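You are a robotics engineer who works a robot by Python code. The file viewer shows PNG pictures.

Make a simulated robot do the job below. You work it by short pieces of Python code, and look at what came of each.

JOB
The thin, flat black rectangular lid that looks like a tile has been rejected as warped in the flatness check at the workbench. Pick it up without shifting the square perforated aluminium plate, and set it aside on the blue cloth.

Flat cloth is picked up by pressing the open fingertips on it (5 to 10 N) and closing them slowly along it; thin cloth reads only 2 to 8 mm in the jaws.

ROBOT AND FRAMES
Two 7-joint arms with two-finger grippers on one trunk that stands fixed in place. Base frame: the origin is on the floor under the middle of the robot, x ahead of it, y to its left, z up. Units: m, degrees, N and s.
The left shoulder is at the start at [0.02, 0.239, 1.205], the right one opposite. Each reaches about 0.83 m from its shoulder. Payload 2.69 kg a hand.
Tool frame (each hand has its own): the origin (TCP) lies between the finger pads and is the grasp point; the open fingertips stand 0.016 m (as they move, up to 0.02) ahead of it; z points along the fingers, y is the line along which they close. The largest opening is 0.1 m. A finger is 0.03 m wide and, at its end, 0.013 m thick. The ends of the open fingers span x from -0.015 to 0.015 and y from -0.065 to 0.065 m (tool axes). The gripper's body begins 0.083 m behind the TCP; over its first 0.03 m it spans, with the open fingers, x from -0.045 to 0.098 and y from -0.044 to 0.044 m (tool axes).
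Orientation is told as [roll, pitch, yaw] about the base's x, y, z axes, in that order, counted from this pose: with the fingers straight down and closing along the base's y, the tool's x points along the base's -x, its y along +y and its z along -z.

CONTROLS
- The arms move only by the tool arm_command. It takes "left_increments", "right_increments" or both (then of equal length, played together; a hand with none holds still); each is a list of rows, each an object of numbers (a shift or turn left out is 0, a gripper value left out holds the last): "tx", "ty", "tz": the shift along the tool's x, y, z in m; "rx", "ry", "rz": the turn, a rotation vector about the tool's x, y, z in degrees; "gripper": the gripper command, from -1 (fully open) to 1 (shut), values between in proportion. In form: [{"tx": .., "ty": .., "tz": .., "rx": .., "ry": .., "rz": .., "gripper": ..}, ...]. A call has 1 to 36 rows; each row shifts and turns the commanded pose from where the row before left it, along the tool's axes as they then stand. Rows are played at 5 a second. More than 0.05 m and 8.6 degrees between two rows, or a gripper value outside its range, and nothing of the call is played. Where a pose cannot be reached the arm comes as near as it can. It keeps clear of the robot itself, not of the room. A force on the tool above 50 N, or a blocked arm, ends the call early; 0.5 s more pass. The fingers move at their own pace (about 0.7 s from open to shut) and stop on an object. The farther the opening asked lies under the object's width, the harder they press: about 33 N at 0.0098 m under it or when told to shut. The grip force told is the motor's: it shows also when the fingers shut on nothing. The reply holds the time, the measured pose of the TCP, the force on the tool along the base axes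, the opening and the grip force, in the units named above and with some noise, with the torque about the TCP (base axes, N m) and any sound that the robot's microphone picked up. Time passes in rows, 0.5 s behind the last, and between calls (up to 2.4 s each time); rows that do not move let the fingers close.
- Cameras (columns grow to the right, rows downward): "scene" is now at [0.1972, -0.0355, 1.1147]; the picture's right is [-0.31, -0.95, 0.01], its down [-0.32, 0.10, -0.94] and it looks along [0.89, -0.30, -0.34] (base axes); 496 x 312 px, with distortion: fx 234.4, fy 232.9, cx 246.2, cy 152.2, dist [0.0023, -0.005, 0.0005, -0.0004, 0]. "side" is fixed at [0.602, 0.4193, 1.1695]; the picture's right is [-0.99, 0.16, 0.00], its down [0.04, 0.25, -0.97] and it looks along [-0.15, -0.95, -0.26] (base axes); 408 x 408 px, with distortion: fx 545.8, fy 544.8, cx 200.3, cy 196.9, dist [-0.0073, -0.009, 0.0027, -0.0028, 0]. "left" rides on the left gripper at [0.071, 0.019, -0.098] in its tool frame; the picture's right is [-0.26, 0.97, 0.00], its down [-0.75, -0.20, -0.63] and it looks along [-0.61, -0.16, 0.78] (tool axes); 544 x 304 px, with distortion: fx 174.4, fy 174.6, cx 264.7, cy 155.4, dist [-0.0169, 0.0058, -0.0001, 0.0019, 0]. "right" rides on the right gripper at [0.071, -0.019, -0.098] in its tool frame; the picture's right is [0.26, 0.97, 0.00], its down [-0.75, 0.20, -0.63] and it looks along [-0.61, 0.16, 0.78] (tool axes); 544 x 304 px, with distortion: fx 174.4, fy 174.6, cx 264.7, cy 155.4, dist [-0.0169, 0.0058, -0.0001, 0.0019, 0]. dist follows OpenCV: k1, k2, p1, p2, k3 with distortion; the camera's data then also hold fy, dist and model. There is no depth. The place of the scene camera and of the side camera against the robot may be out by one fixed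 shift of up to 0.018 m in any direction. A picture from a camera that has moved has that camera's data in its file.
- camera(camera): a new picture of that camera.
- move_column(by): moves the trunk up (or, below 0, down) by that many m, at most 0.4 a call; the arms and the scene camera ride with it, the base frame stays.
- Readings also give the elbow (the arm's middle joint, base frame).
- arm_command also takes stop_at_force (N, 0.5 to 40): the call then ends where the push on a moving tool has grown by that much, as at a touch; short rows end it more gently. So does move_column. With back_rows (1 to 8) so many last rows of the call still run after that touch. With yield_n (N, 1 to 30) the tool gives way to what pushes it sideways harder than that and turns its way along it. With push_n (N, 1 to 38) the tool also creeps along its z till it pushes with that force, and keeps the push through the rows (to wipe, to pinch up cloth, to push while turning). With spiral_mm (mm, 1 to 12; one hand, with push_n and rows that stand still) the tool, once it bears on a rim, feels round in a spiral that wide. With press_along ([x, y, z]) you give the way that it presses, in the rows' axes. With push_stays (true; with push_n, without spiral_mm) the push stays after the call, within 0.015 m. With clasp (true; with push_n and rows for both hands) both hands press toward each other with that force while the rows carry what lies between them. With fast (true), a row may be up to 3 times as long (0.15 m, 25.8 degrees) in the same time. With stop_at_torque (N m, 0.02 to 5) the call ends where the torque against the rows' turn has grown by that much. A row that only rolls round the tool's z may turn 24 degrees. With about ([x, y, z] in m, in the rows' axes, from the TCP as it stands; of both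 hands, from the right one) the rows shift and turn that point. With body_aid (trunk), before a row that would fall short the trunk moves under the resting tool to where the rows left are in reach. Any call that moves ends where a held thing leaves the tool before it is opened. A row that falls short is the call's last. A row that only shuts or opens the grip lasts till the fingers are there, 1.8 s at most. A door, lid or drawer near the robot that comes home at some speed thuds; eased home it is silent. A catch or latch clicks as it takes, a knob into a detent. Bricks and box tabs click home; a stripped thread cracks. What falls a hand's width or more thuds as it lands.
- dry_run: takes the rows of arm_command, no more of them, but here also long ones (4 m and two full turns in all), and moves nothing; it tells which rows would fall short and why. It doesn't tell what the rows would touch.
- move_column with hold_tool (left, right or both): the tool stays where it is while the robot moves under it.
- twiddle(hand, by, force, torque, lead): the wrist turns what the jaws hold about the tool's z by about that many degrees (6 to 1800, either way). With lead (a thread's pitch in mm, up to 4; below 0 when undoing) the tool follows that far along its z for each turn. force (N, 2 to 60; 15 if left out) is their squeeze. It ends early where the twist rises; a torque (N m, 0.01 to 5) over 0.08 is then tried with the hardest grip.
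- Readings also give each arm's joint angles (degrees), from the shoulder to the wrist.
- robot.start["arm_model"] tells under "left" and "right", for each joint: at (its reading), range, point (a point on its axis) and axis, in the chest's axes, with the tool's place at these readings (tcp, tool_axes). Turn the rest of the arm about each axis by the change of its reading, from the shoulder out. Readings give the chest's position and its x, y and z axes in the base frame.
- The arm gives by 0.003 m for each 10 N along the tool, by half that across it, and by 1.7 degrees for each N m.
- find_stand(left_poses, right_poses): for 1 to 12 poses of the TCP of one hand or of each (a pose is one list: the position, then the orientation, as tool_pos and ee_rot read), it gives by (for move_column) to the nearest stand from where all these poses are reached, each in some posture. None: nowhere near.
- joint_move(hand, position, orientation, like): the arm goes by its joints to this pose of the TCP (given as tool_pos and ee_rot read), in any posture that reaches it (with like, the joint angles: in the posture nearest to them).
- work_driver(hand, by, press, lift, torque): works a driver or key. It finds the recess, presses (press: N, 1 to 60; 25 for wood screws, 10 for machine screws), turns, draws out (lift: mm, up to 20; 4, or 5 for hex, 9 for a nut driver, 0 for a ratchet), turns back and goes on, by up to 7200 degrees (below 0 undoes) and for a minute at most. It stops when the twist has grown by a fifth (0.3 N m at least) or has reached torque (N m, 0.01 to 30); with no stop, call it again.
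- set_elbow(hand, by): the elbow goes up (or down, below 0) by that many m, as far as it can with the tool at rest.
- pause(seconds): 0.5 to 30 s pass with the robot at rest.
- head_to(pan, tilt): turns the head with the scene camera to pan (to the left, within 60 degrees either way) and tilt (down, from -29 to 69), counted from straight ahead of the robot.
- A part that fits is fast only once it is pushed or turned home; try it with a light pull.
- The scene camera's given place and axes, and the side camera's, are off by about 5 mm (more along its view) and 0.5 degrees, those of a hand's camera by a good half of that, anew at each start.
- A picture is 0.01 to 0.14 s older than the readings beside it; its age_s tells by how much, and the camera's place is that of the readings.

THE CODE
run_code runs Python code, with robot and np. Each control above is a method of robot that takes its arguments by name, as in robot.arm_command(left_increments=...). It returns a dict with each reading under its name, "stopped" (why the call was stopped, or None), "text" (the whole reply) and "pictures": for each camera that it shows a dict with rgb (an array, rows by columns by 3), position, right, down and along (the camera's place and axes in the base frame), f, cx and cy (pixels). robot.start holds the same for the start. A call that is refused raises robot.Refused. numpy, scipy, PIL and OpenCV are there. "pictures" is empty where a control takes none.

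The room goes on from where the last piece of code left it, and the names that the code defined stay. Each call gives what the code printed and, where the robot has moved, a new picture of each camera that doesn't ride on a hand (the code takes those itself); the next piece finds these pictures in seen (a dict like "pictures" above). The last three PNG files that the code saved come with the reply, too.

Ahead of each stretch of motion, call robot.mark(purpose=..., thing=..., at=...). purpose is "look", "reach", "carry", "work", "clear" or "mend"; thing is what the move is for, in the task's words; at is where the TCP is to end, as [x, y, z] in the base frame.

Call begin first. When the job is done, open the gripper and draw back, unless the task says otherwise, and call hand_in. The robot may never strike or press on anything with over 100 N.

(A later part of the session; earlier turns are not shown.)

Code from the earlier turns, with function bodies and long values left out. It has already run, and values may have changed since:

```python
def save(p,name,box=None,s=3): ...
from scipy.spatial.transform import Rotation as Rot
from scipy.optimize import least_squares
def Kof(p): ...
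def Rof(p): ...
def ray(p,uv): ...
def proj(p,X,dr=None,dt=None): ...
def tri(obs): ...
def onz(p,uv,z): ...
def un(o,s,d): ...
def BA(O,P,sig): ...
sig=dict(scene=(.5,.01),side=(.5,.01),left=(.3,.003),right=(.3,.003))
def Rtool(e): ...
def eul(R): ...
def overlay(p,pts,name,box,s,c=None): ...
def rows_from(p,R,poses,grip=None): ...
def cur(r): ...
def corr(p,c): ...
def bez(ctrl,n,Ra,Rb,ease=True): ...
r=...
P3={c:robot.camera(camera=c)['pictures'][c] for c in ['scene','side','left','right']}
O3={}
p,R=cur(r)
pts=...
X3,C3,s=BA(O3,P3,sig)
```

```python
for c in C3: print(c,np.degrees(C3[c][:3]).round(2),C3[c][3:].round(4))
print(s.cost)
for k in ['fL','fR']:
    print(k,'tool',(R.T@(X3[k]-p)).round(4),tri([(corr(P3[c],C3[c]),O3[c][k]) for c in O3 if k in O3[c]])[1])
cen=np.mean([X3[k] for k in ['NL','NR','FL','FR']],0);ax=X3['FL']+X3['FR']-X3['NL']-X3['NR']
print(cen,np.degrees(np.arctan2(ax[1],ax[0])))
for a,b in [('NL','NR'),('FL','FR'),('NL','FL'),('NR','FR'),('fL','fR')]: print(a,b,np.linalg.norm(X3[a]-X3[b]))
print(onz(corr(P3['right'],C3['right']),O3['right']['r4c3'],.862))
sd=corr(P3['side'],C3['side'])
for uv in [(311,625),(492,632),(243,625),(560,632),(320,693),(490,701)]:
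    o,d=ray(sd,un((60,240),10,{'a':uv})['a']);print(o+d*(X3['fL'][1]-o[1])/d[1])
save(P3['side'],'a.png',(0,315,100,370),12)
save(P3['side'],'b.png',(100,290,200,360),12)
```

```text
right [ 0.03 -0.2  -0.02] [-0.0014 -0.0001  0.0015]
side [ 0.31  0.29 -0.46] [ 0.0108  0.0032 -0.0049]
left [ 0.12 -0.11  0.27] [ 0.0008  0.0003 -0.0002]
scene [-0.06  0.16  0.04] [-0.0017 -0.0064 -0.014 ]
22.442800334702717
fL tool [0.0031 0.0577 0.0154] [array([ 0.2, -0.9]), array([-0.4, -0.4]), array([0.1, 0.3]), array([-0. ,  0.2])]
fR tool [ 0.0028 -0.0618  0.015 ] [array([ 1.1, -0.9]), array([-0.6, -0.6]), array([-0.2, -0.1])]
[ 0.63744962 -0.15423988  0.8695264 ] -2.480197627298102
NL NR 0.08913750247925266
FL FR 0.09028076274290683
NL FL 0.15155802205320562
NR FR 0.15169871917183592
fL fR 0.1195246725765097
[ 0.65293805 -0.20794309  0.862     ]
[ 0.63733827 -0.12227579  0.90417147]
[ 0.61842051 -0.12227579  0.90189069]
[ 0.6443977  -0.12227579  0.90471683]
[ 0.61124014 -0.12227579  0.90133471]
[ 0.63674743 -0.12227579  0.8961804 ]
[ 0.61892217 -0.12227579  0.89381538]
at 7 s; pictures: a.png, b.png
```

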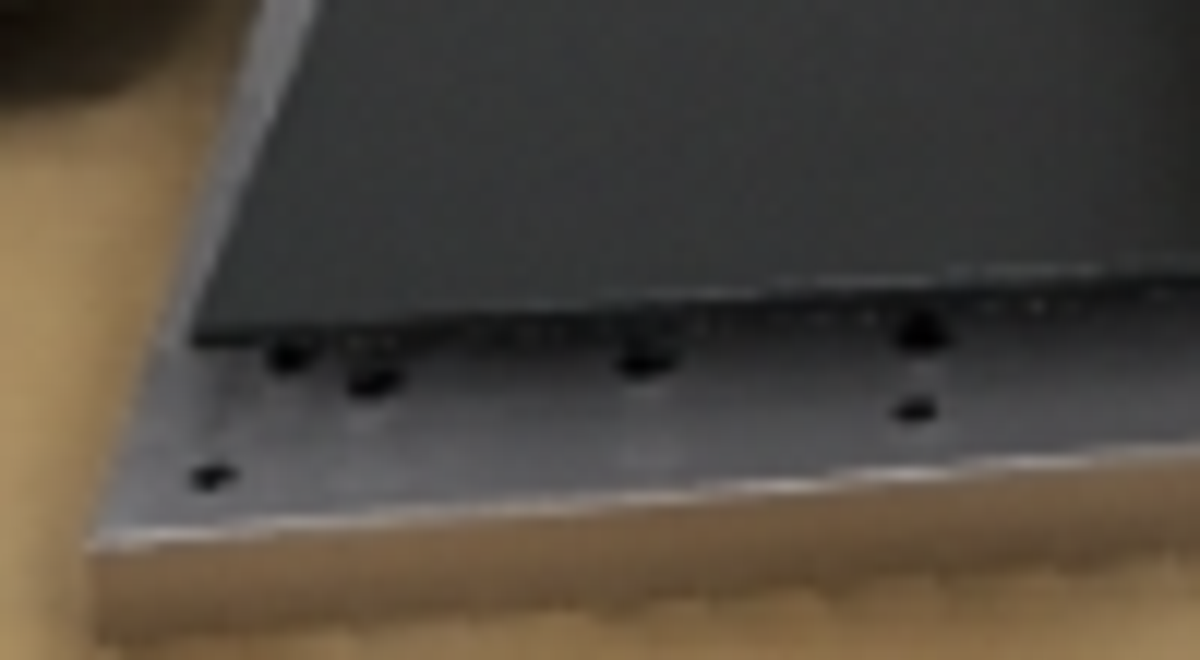

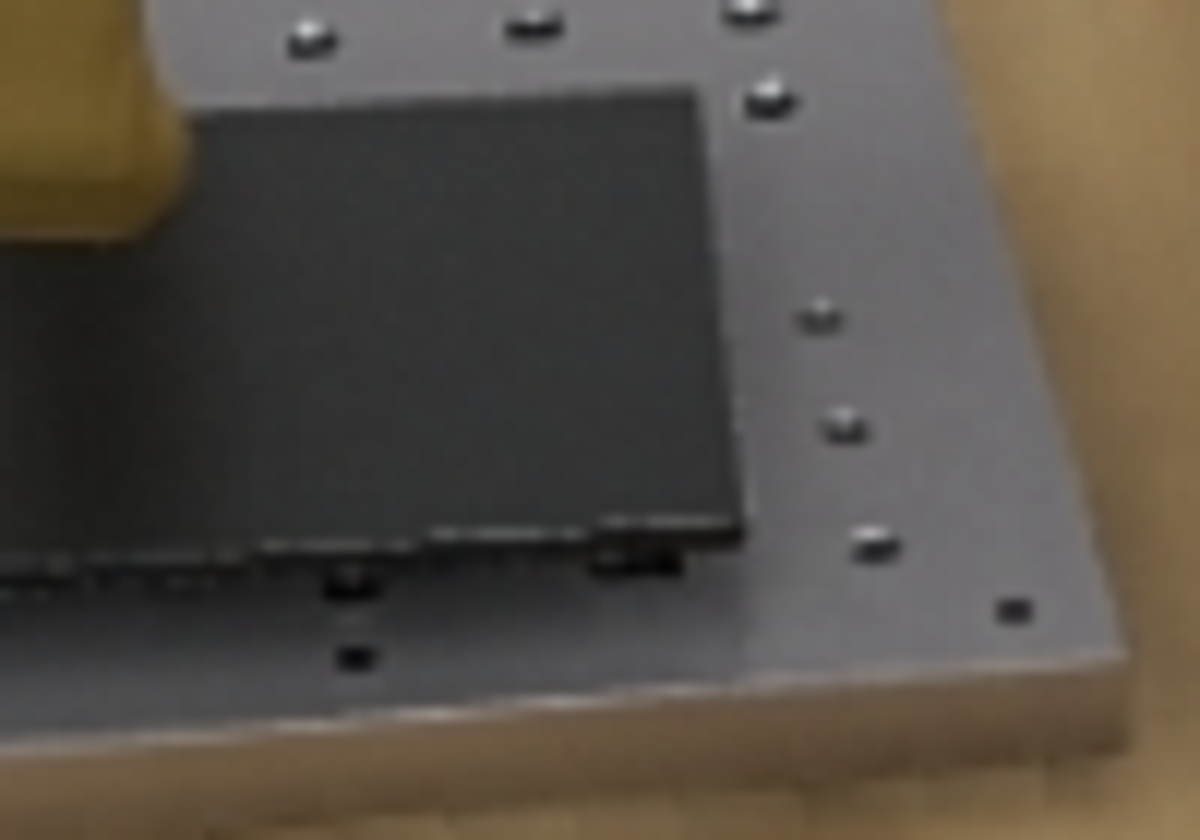

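```python
Q=Rtool([0,-5.5,-2.5]);g=np.array([.6295,-.1524,.899])
ps=bez([p,[.628,-.156,.916],g],6,R,Q)
rows=rows_from(p,R,ps,-1)
d=robot.dry_run(right_increments=rows_from(p,R,ps+[(g-[0,0,.022],Q)]))['text'];print(d)
if 'every row' in d:
    robot.mark(purpose='reach',thing='black rectangular lid',at=g.tolist())
    r=robot.arm_command(right_increments=rows);print(r['text'])
    P4={c:robot.camera(camera=c)['pictures'][c] for c in ['scene','side','left','right']}
    save(P4['right'],'a.png',(120,0,440,220),4)
    save(P4['side'],'b.png',(0,250,220,380),5)
    save(P4['scene'],'c.png',(185,95,320,170),8)
```

```text
every row is in reach
time_s: 8.2
left_tool_pos: [0.359, -0.066, 0.9656]
left_ee_rot: [0.1, 0.1, 0.0]
left_ft_force: [0.0, -0.4, 0.2]
left_torque: [-0.03, 0.02, 0.0]
left_finger_gap: 0.0999
left_grasp_force: 0.1
left_joint angles: [114.7, 3.2, 79.7, 98.9, 112.7, 78.5, -88.9]
left_elbow: [0.3185, 0.2284, 1.2258]
right_tool_pos: [0.6284, -0.1546, 0.9005]
right_ee_rot: [-0.3, -5.9, -2.4]
right_ft_force: [0.1, -0.1, -0.1]
right_torque: [0.01, 0.01, 0.01]
right_finger_gap: 0.0999
right_grasp_force: 0.0
right_joint angles: [118.2, -16.6, -13.9, 55.7, 21.9, -58.1, 0.7]
right_elbow: [0.306, -0.1537, 1.2205]
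right joints allow a turn about the tool's z of: [10.0, -190.0]
trunk travel left (down, up): [-0.322, 0.368]
chest position: [0.0195, -0.0003, 1.0947]
chest axes: [[0.9998, -0.0001, -0.0173], [0.0001, 1.0, 0.0001], [0.0173, -0.0001, 0.9998]]
head pan, tilt: [-18.2, 18.8]
at 8 s; pictures: scene, side, a.png, b.png, c.png
```

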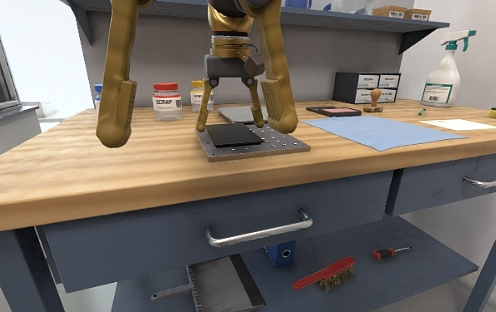

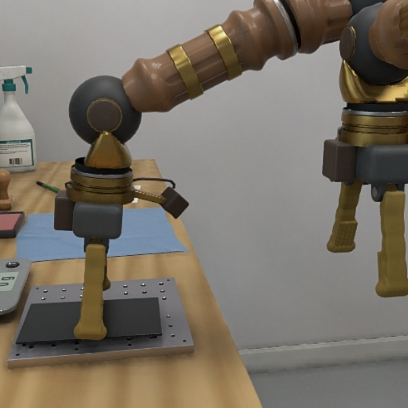

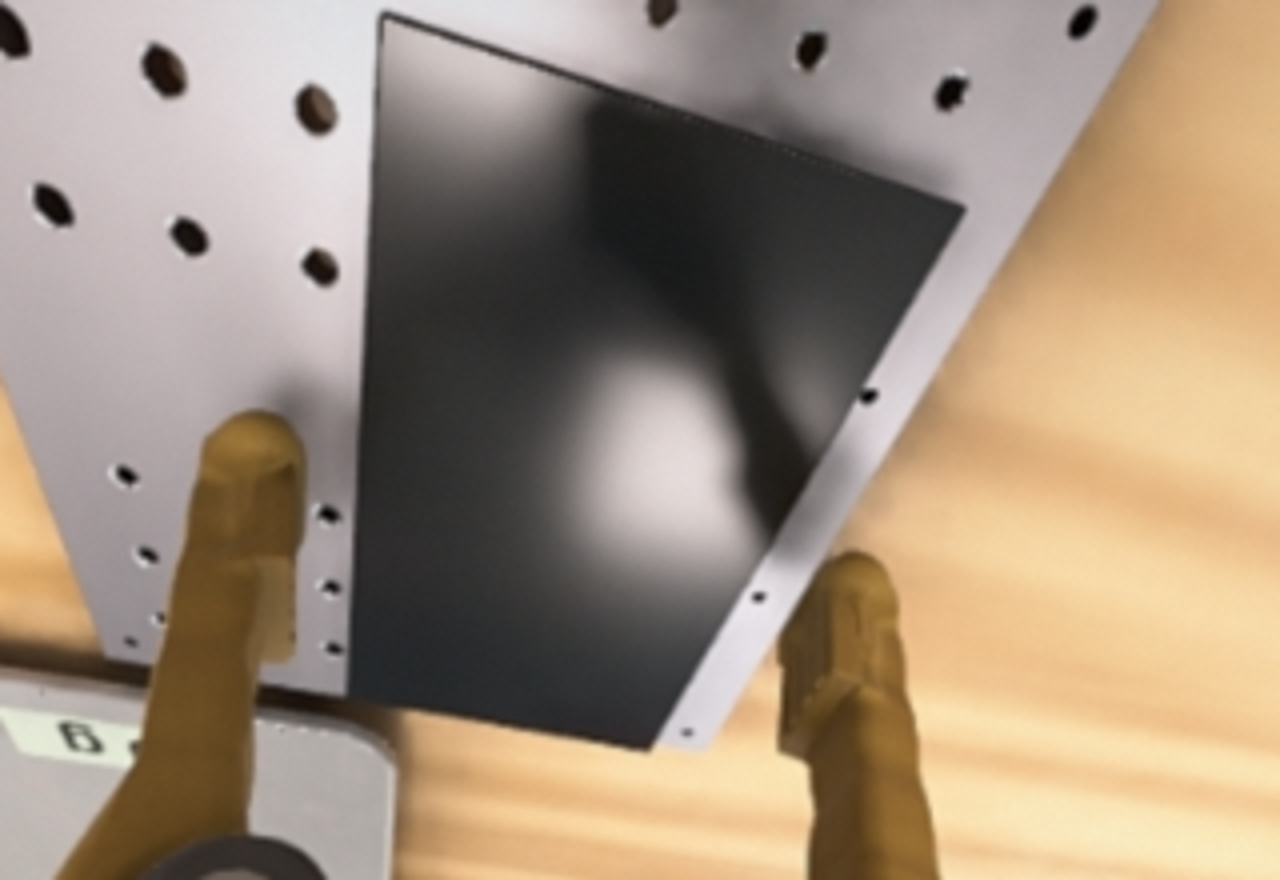

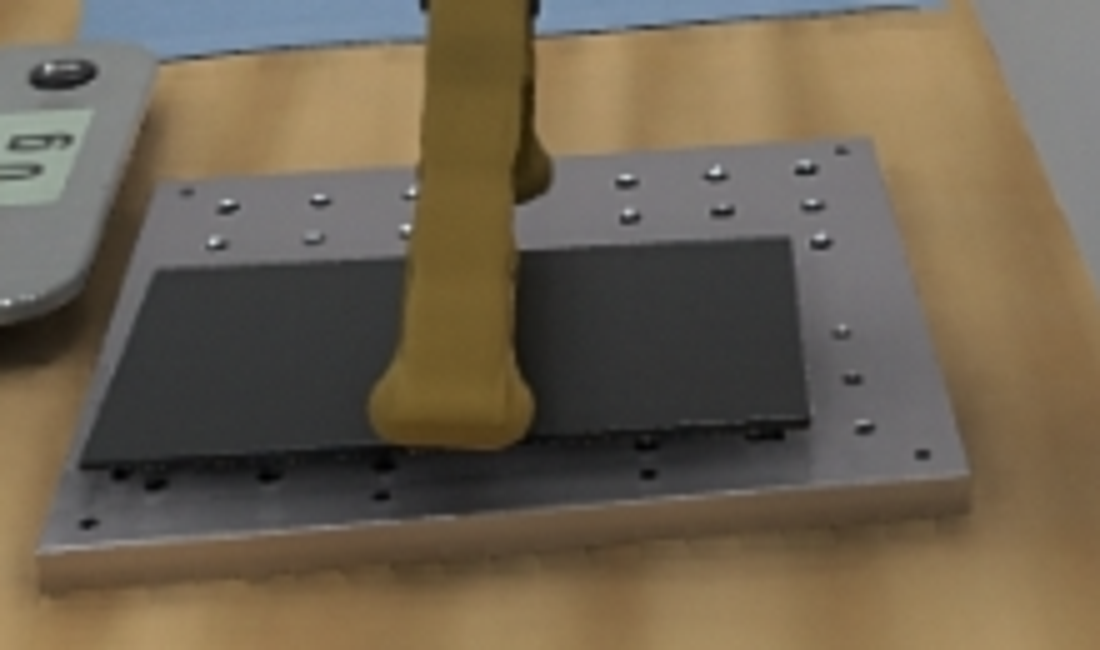

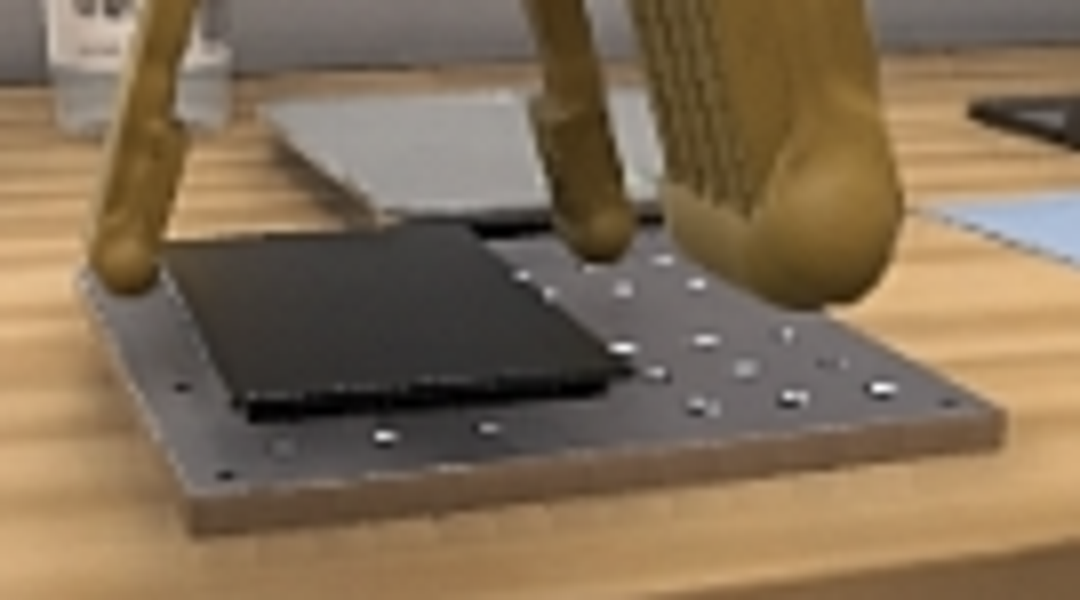

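```python
o4=un((120,0),4,dict(NR=(382,14),NL=(967,208),FL=(650,751),FR=(346,697),r2c2=(164,70),r2c3=(316,109),r3c1=(53,205),r3c2=(189,237),r1c5=(812,50),r1c6=(952,92),hNL=(1082,21),h1=(868,396),h2=(758,597),hFL=(687,733),r4c1=(125,474),r5c1=(147,554)))
ks=list(o4)
s=least_squares(lambda v:(proj(P4['right'],np.array([X3[k] for k in ks]),v[:3],v[3:])-np.array([o4[k] for k in ks])).ravel(),np.zeros(6),loss='soft_l1',f_scale=.4)
print(np.degrees(s.x[:3]),s.x[3:],s.cost)
cr=corr(P4['right'],s.x);cs=corr(P4['scene'],C3['scene']);sd=corr(P4['side'],C3['side'])
a=un((185,95),8,dict(fL=(127,262),fR=(604,232)));b=un((0,250),5,dict(fL=(499,412),fR=(523,174)))
F={}
for k in ['fL','fR']:
    F[k],e=tri([(cr,O3['right'][k]),(cs,a[k]),(sd,b[k])]);print(k,F[k].round(4),e)
Rz=Rot.from_euler('z',-2.48,degrees=True).as_matrix()
for k in F: print(k,(Rz.T@(F[k]-cen)).round(4))
print(P4['right']['position'])
```

```text
[ 0.15557446 -0.22671876  0.08147389] [-0.00174913 -0.00046764  0.00173565] 2.616755901689391
fL [ 0.6293 -0.0943  0.8842] [array([ 0.1, -0.7]), array([-0.2,  0.2]), array([-0.5, -0.7])]
fR [ 0.6247 -0.2131  0.8847] [array([ 1. , -0.9]), array([0.1, 0.3]), array([-0.6, -1. ])]
fL [-0.0108  0.0596  0.0147]
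fR [-0.0102 -0.0593  0.0152]
[ 0.5479 -0.1671  0.9912]
at 8 s; pictures: none, as the robot has not moved
```

```python
p,R=cur(r)
def wrows(R,ds,grip=None):
    out=[]
    for i,d in enumerate(ds):
        t=R.T@np.array(d,float);row=dict(tx=float(t[0]),ty=float(t[1]),tz=float(t[2]))
        if grip is not None: row['gripper']=float(grip[i] if np.ndim(grip) else grip)
        out.append(row)
    return out
def show(r):
    for k in r:
        if k.startswith('right') or k in('stopped','time_s'): print(k,r[k])
    print([l for l in r['text'].splitlines() if not l.startswith(('left_','right_','chest','head','trunk'))])
def shots():
    Pn={c:robot.camera(camera=c)['pictures'][c] for c in ['scene','side','left','right']}
    save(Pn['right'],'a.png',(120,0,440,220),4)
    save(Pn['side'],'b.png',(0,250,220,380),5)
    save(Pn['scene'],'c.png',(185,95,320,170),8)
    return Pn
robot.mark(purpose='reach',thing='black rectangular lid',at=[.6285,-.1542,.884])
r=robot.arm_command(right_increments=wrows(R,[[0,0,-d/1000] for d in [3,4,3,2,1.5,1,1,.8,.8,.8,.8,.8,.8,.8]],-1),stop_at_force=2.5)
show(r);P5=shots()
```

```text
stopped stopped in row 8 (right hand): the force on the tool changed by as much as was asked; the commanded pose now lies on the row's line, as far along as the tool got
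time_s 10.2
right_tool_pos [0.6295, -0.1531, 0.8868]
right_ee_rot [-0.1, -5.8, -2.3]
right_ft_force [0.3, 0.2, 0.1]
right_torque [0.03, 0.03, -0.02]
right_finger_gap 0.0999
right_grasp_force 0.1
right_joint angles [116.9, -16.5, -13.6, 55.9, 21.9, -56.5, 0.5]
right_elbow [0.3096, -0.1541, 1.213]
right joints allow a turn about the tool's z of [10.0, -190.0]
['time_s: 10.2', "right joints allow a turn about the tool's z of: [10.0, -190.0]", "stopped in row 8 (right hand): the force on the tool changed by as much as was asked; the commanded pose now lies on the row's line, as far along as the tool got"]
at 10 s; pictures: scene, side, a.png, b.png, c.png
```

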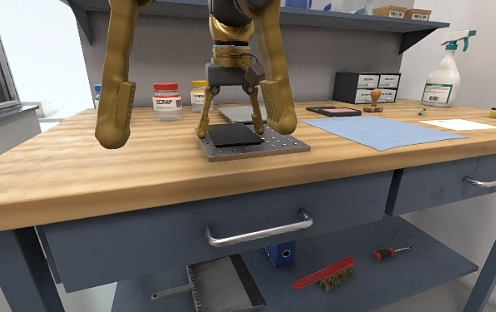

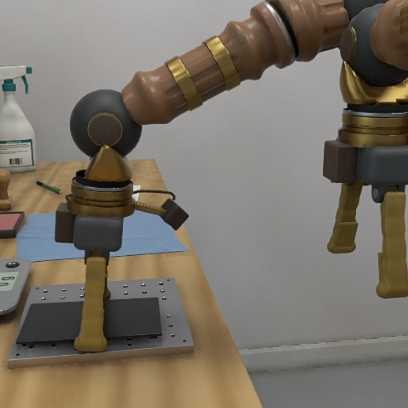

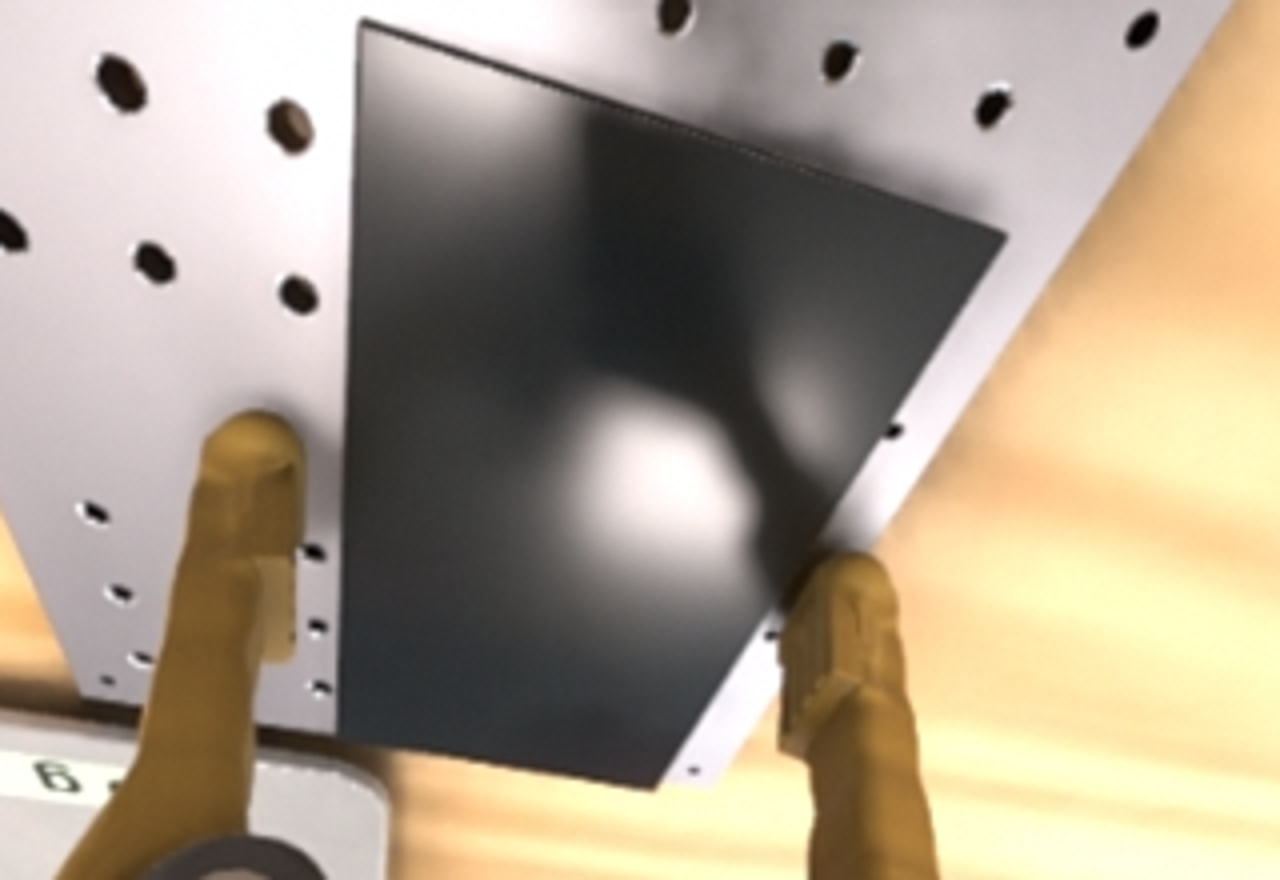

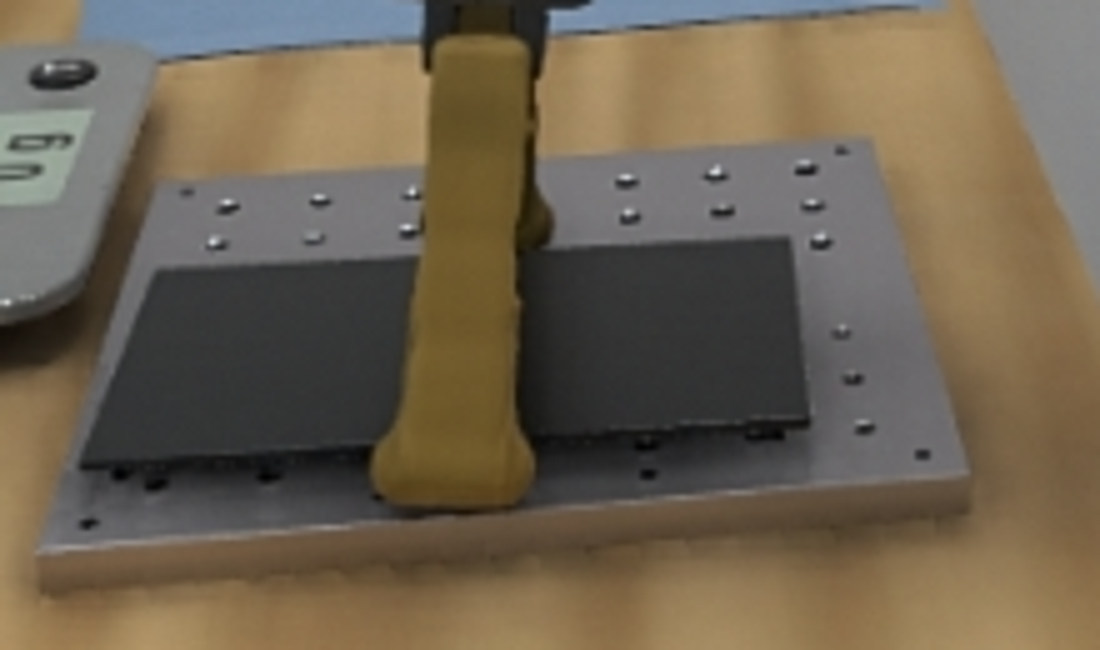

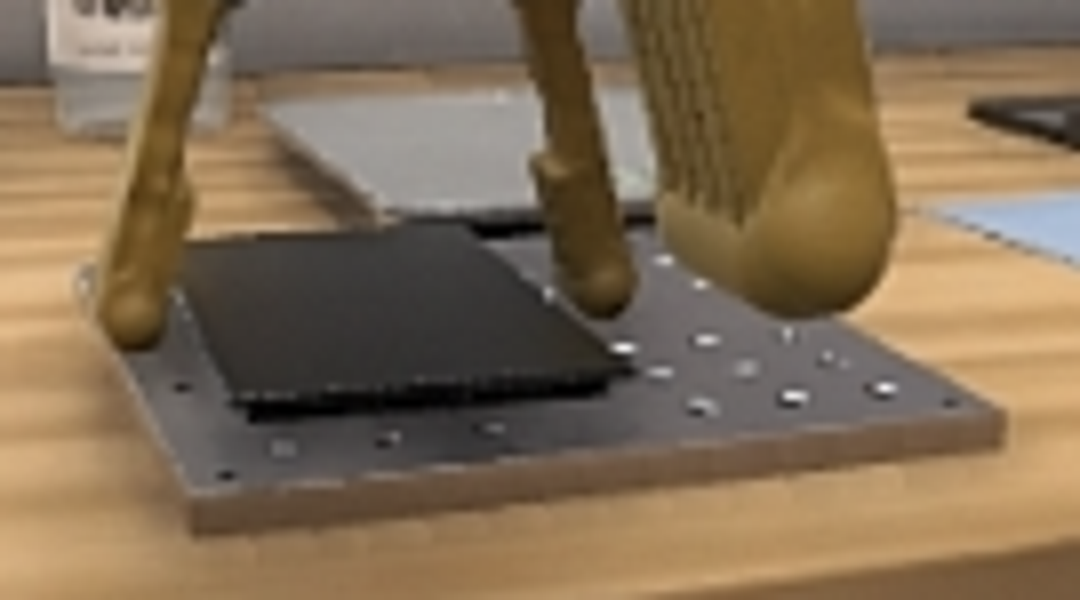

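```python
p,R=cur(r)
robot.mark(purpose='reach',thing='black rectangular lid',at=(p+[0,0,.001]).tolist())
r=robot.arm_command(right_increments=wrows(R,[[0,0,d/1000] for d in [.4,.4,.3,0,0,0,0,0]],[-.92,-.84,-.76,-.68,-.6,-.6,-.6,-.6]))
show(r);P6=shots()
```

```text
stopped None
time_s 12.4
right_tool_pos [0.629, -0.1542, 0.8898]
right_ee_rot [-0.2, -5.7, -2.2]
right_ft_force [-0.7, -0.4, 1.5]
right_mean force [-0.65, -0.26, 1.35]
right_torque [0.05, 0.11, 0.05]
right_finger_gap 0.089
right_grasp_force 25.4
right_joint angles [116.8, -16.5, -13.8, 55.2, 21.7, -57.2, 0.8]
right_elbow [0.3099, -0.1536, 1.2126]
right joints allow a turn about the tool's z of [10.0, -190.0]
['time_s: 12.4', "right joints allow a turn about the tool's z of: [10.0, -190.0]"]
at 12 s; pictures: scene, side, a.png, b.png, c.png
```

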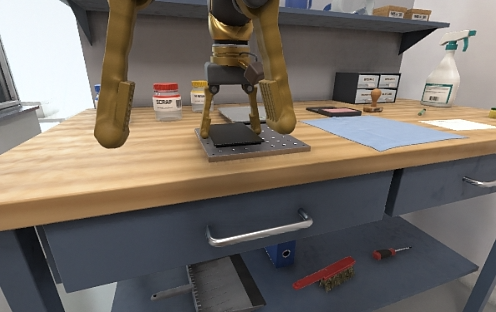

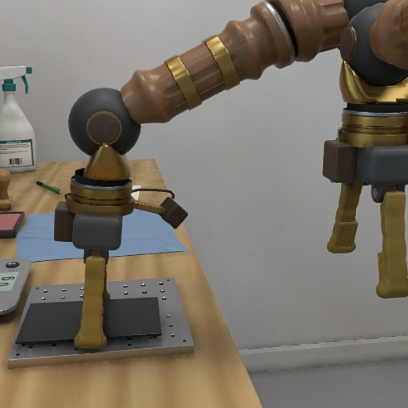

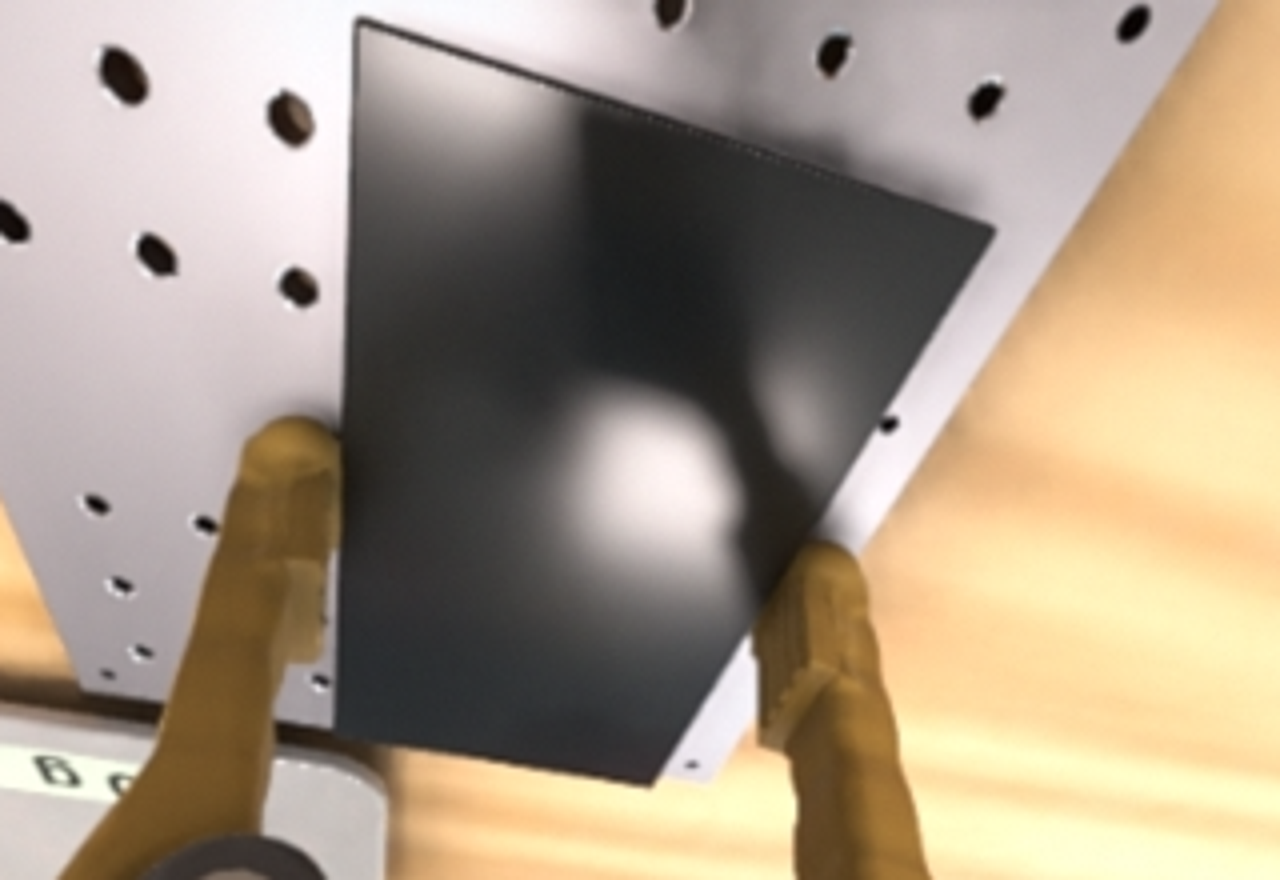

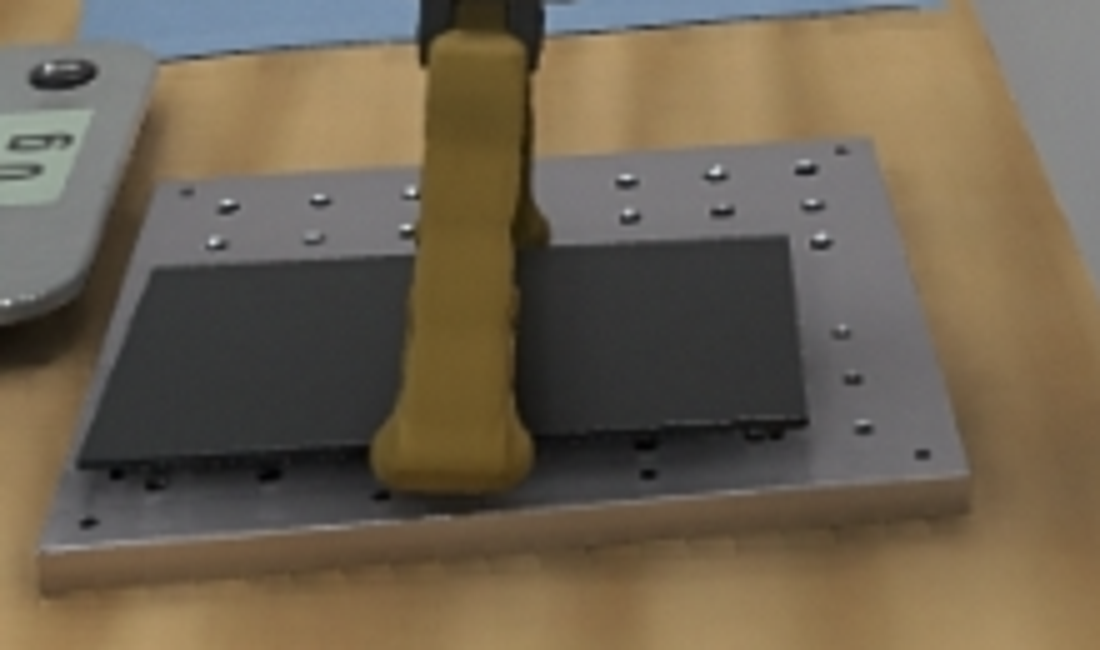

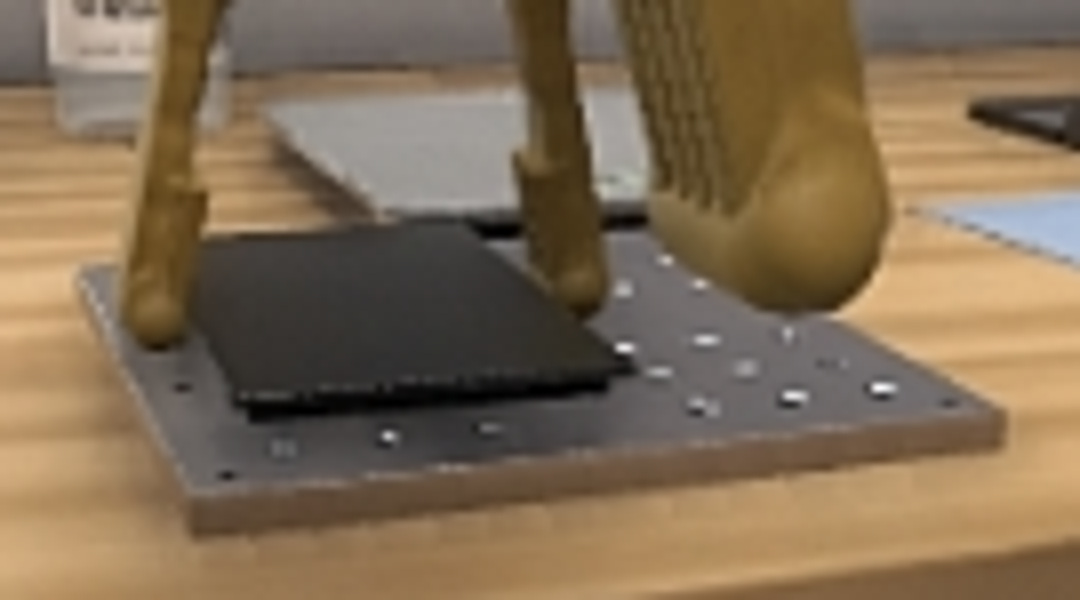

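```python
p,R=cur(r)
robot.mark(purpose='carry',thing='black rectangular lid',at=(p+[0,0,.025]).tolist())
r=robot.arm_command(right_increments=wrows(R,[[0,0,d/1000] for d in [2,4,6,7,6]],-.6))
show(r);P7=shots()
```

```text
stopped None
time_s 14.0
right_tool_pos [0.6292, -0.1545, 0.9142]
right_ee_rot [-0.4, -5.8, -2.4]
right_ft_force [0.4, -0.1, -0.2]
right_torque [0.04, -0.01, 0.02]
right_finger_gap 0.089
right_grasp_force 24.7
right_joint angles [119.3, -16.4, -13.7, 55.2, 21.4, -59.5, 1.0]
right_elbow [0.3023, -0.154, 1.2223]
right joints allow a turn about the tool's z of [30.0, -190.0]
['time_s: 14.0', "right joints allow a turn about the tool's z of: [30.0, -190.0]"]
at 14 s; pictures: scene, side, a.png, b.png, c.png
```

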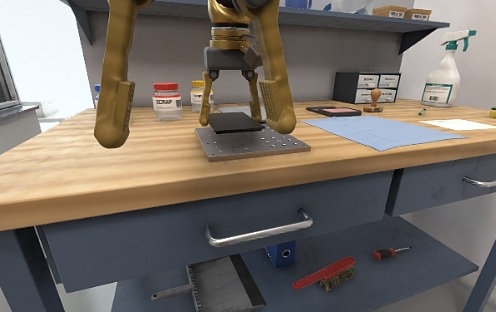

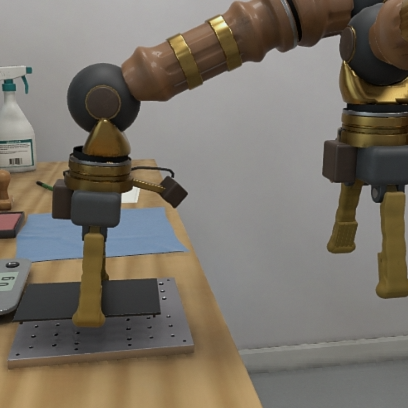

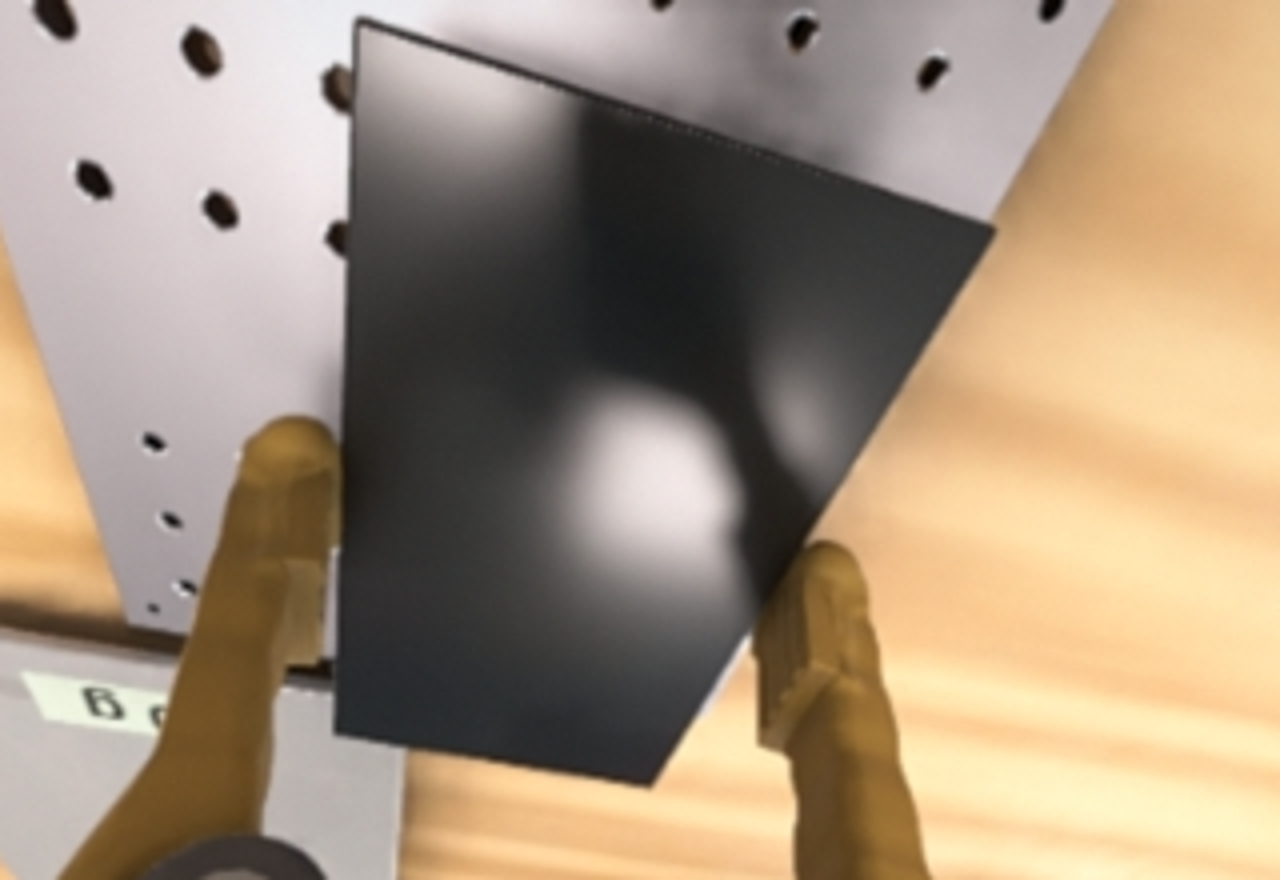

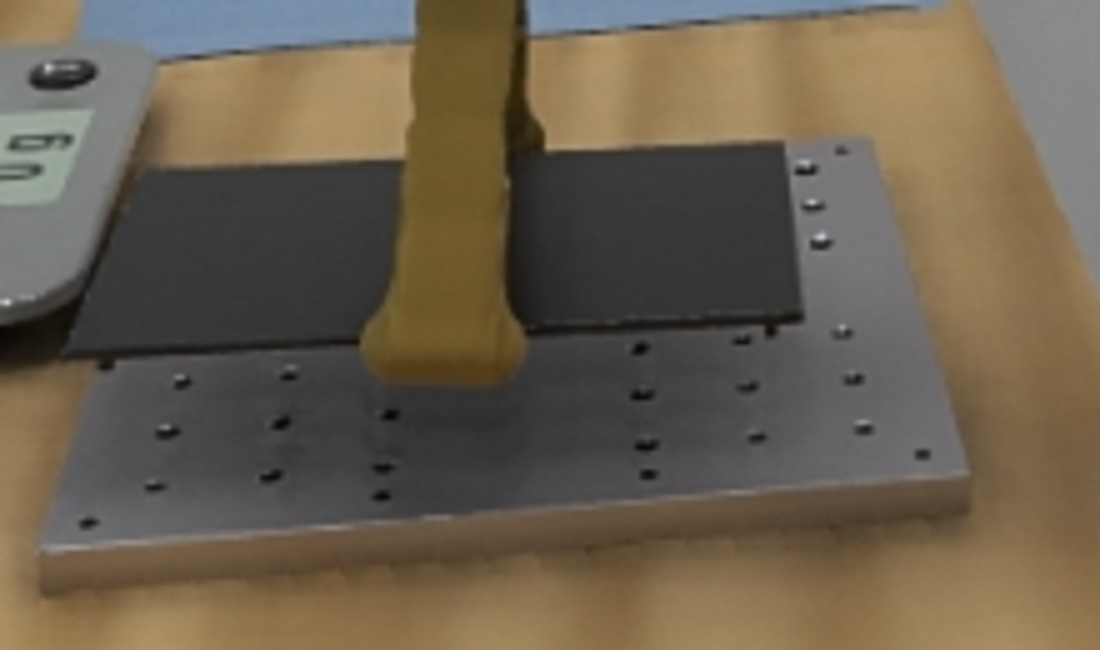

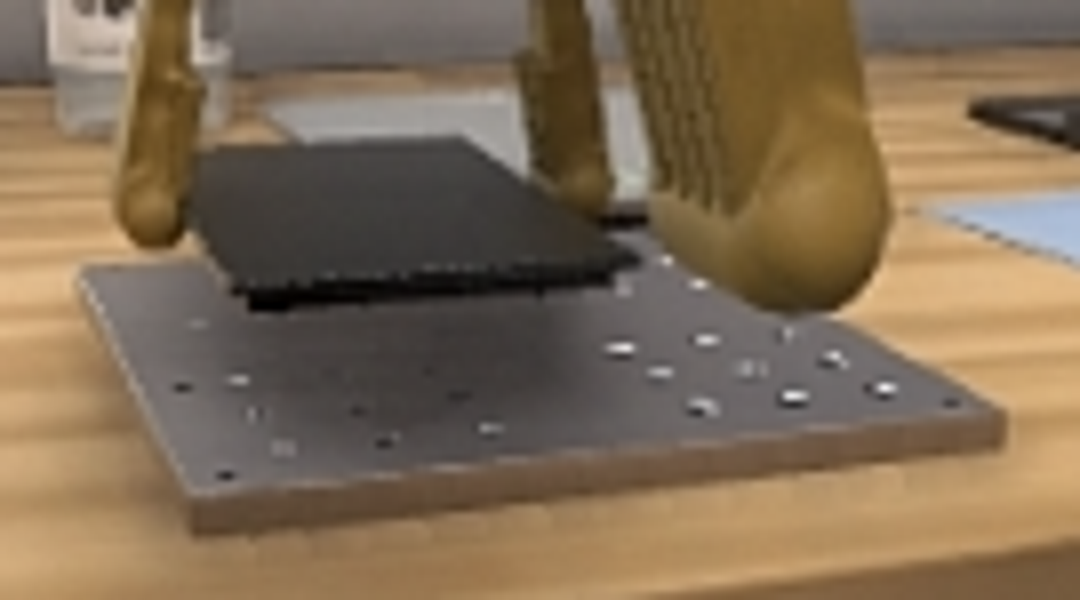

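```python
p,R=cur(r)
Q=Rot.from_euler('z',-1,degrees=True).as_matrix()@R
g=np.array([.604,-.468,.894])
ps=bez([p,[.625,-.18,.955],[.606,-.47,.965],g],16,R,Q)
rows=rows_from(p,R,ps,-.6)
d=robot.dry_run(right_increments=rows_from(p,R,ps+[(g-[0,0,.018],Q),(g+[.008,0,-.018],Q)]))['text'];print(d)
if 'every row' in d:
    robot.mark(purpose='carry',thing='black rectangular lid',at=g.tolist())
    r=robot.arm_command(right_increments=rows);show(r)
    def shots2():
        Pn={c:robot.camera(camera=c)['pictures'][c] for c in ['scene','side','left','right']}
        save(Pn['right'],'a.png',None,2)
        save(Pn['side'],'b.png',(0,170,220,290),5)
        save(Pn['scene'],'c.png',(295,85,475,165),6)
        return Pn
    P8=shots2()
```

```text
every row is in reach
stopped None
time_s 17.9
right_tool_pos [0.6034, -0.4648, 0.8908]
right_ee_rot [-0.1, -5.9, -3.5]
right_ft_force [0.3, -0.4, -0.6]
right_torque [0.02, 0.01, 0.0]
right_finger_gap 0.089
right_grasp_force 25.0
right_joint angles [115.2, 16.6, -18.0, 49.2, 13.4, -59.4, -24.6]
right_elbow [0.3107, -0.339, 1.2015]
right joints allow a turn about the tool's z of [210.0, -160.0]
['time_s: 17.9', "right joints allow a turn about the tool's z of: [210.0, -160.0]"]
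at 18 s; pictures: scene, side, a.png, b.png, c.png
```

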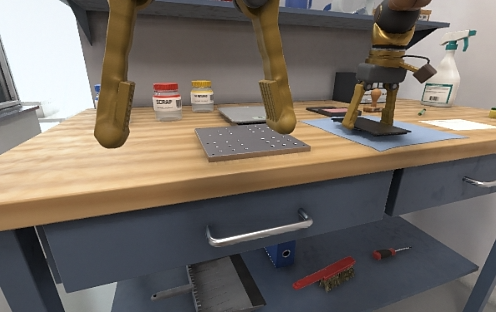

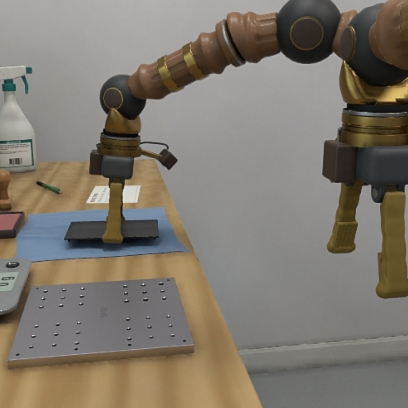

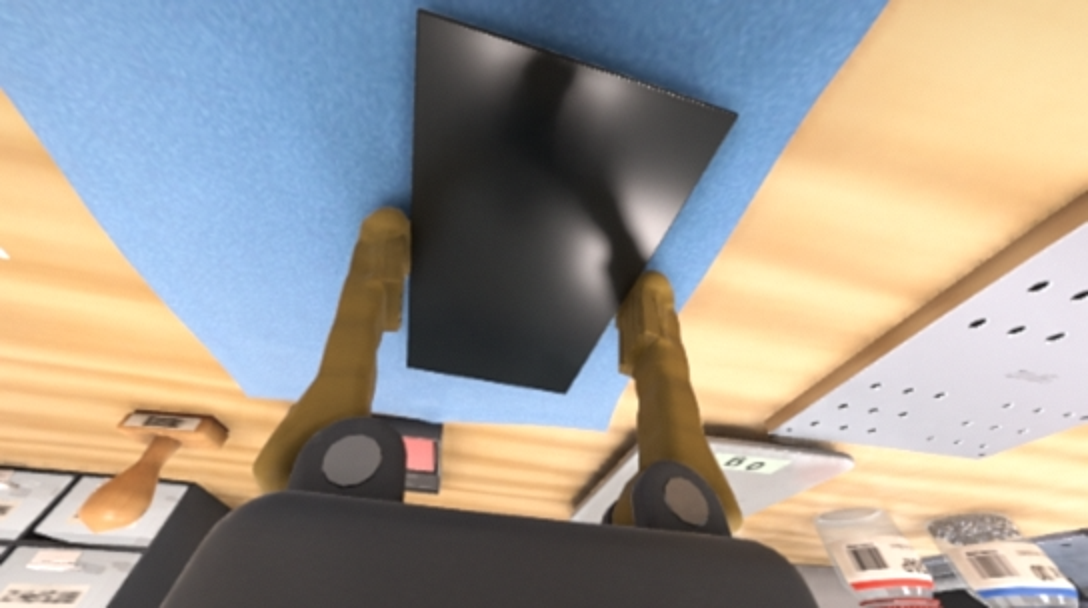

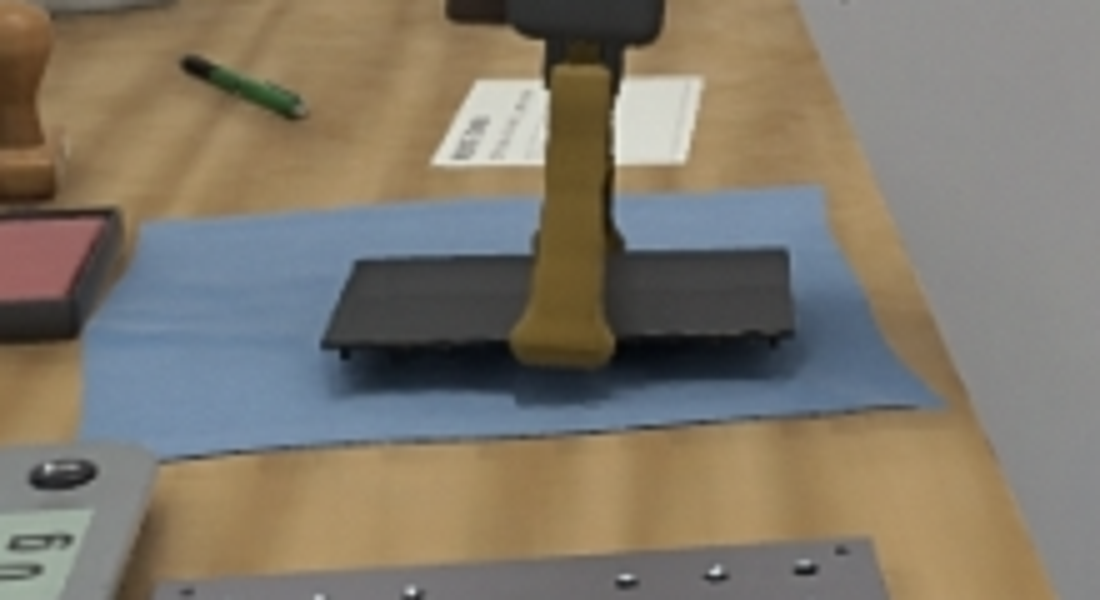

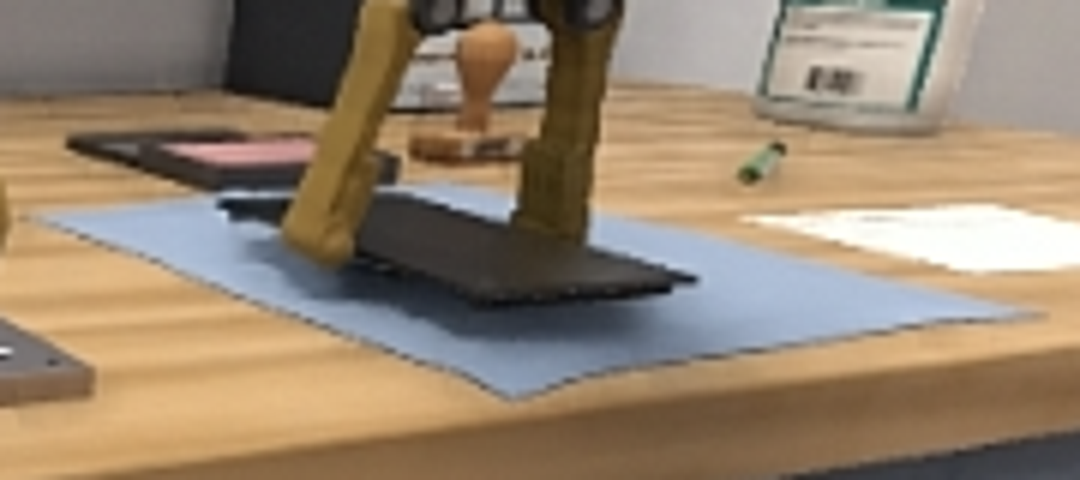

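```python
p,R=cur(r)
robot.mark(purpose='carry',thing='black rectangular lid',at=[.604,-.467,.879])
r=robot.arm_command(right_increments=wrows(R,[[0,0,-d/1000] for d in [3,3,2,1.5,1,1,1,1,1,1,1,1,1]],-.6),stop_at_force=2.5)
show(r);P9=shots2()
```

```text
stopped stopped in row 9 (right hand): the force on the tool changed by as much as was asked; the commanded pose now lies on the row's line, as far along as the tool got
time_s 20.2
right_tool_pos [0.6055, -0.4652, 0.8805]
right_ee_rot [0.0, -5.9, -3.5]
right_ft_force [-0.1, -0.1, 1.3]
right_torque [-0.01, 0.03, 0.0]
right_finger_gap 0.089
right_grasp_force 25.5
right_joint angles [114.0, 16.9, -17.6, 48.6, 13.5, -58.8, -24.7]
right_elbow [0.3112, -0.3403, 1.1953]
right joints allow a turn about the tool's z of [200.0, -160.0]
['time_s: 20.2', "right joints allow a turn about the tool's z of: [200.0, -160.0]", "stopped in row 9 (right hand): the force on the tool changed by as much as was asked; the commanded pose now lies on the row's line, as far along as the tool got"]
at 20 s; pictures: scene, side, a.png, b.png, c.png
```

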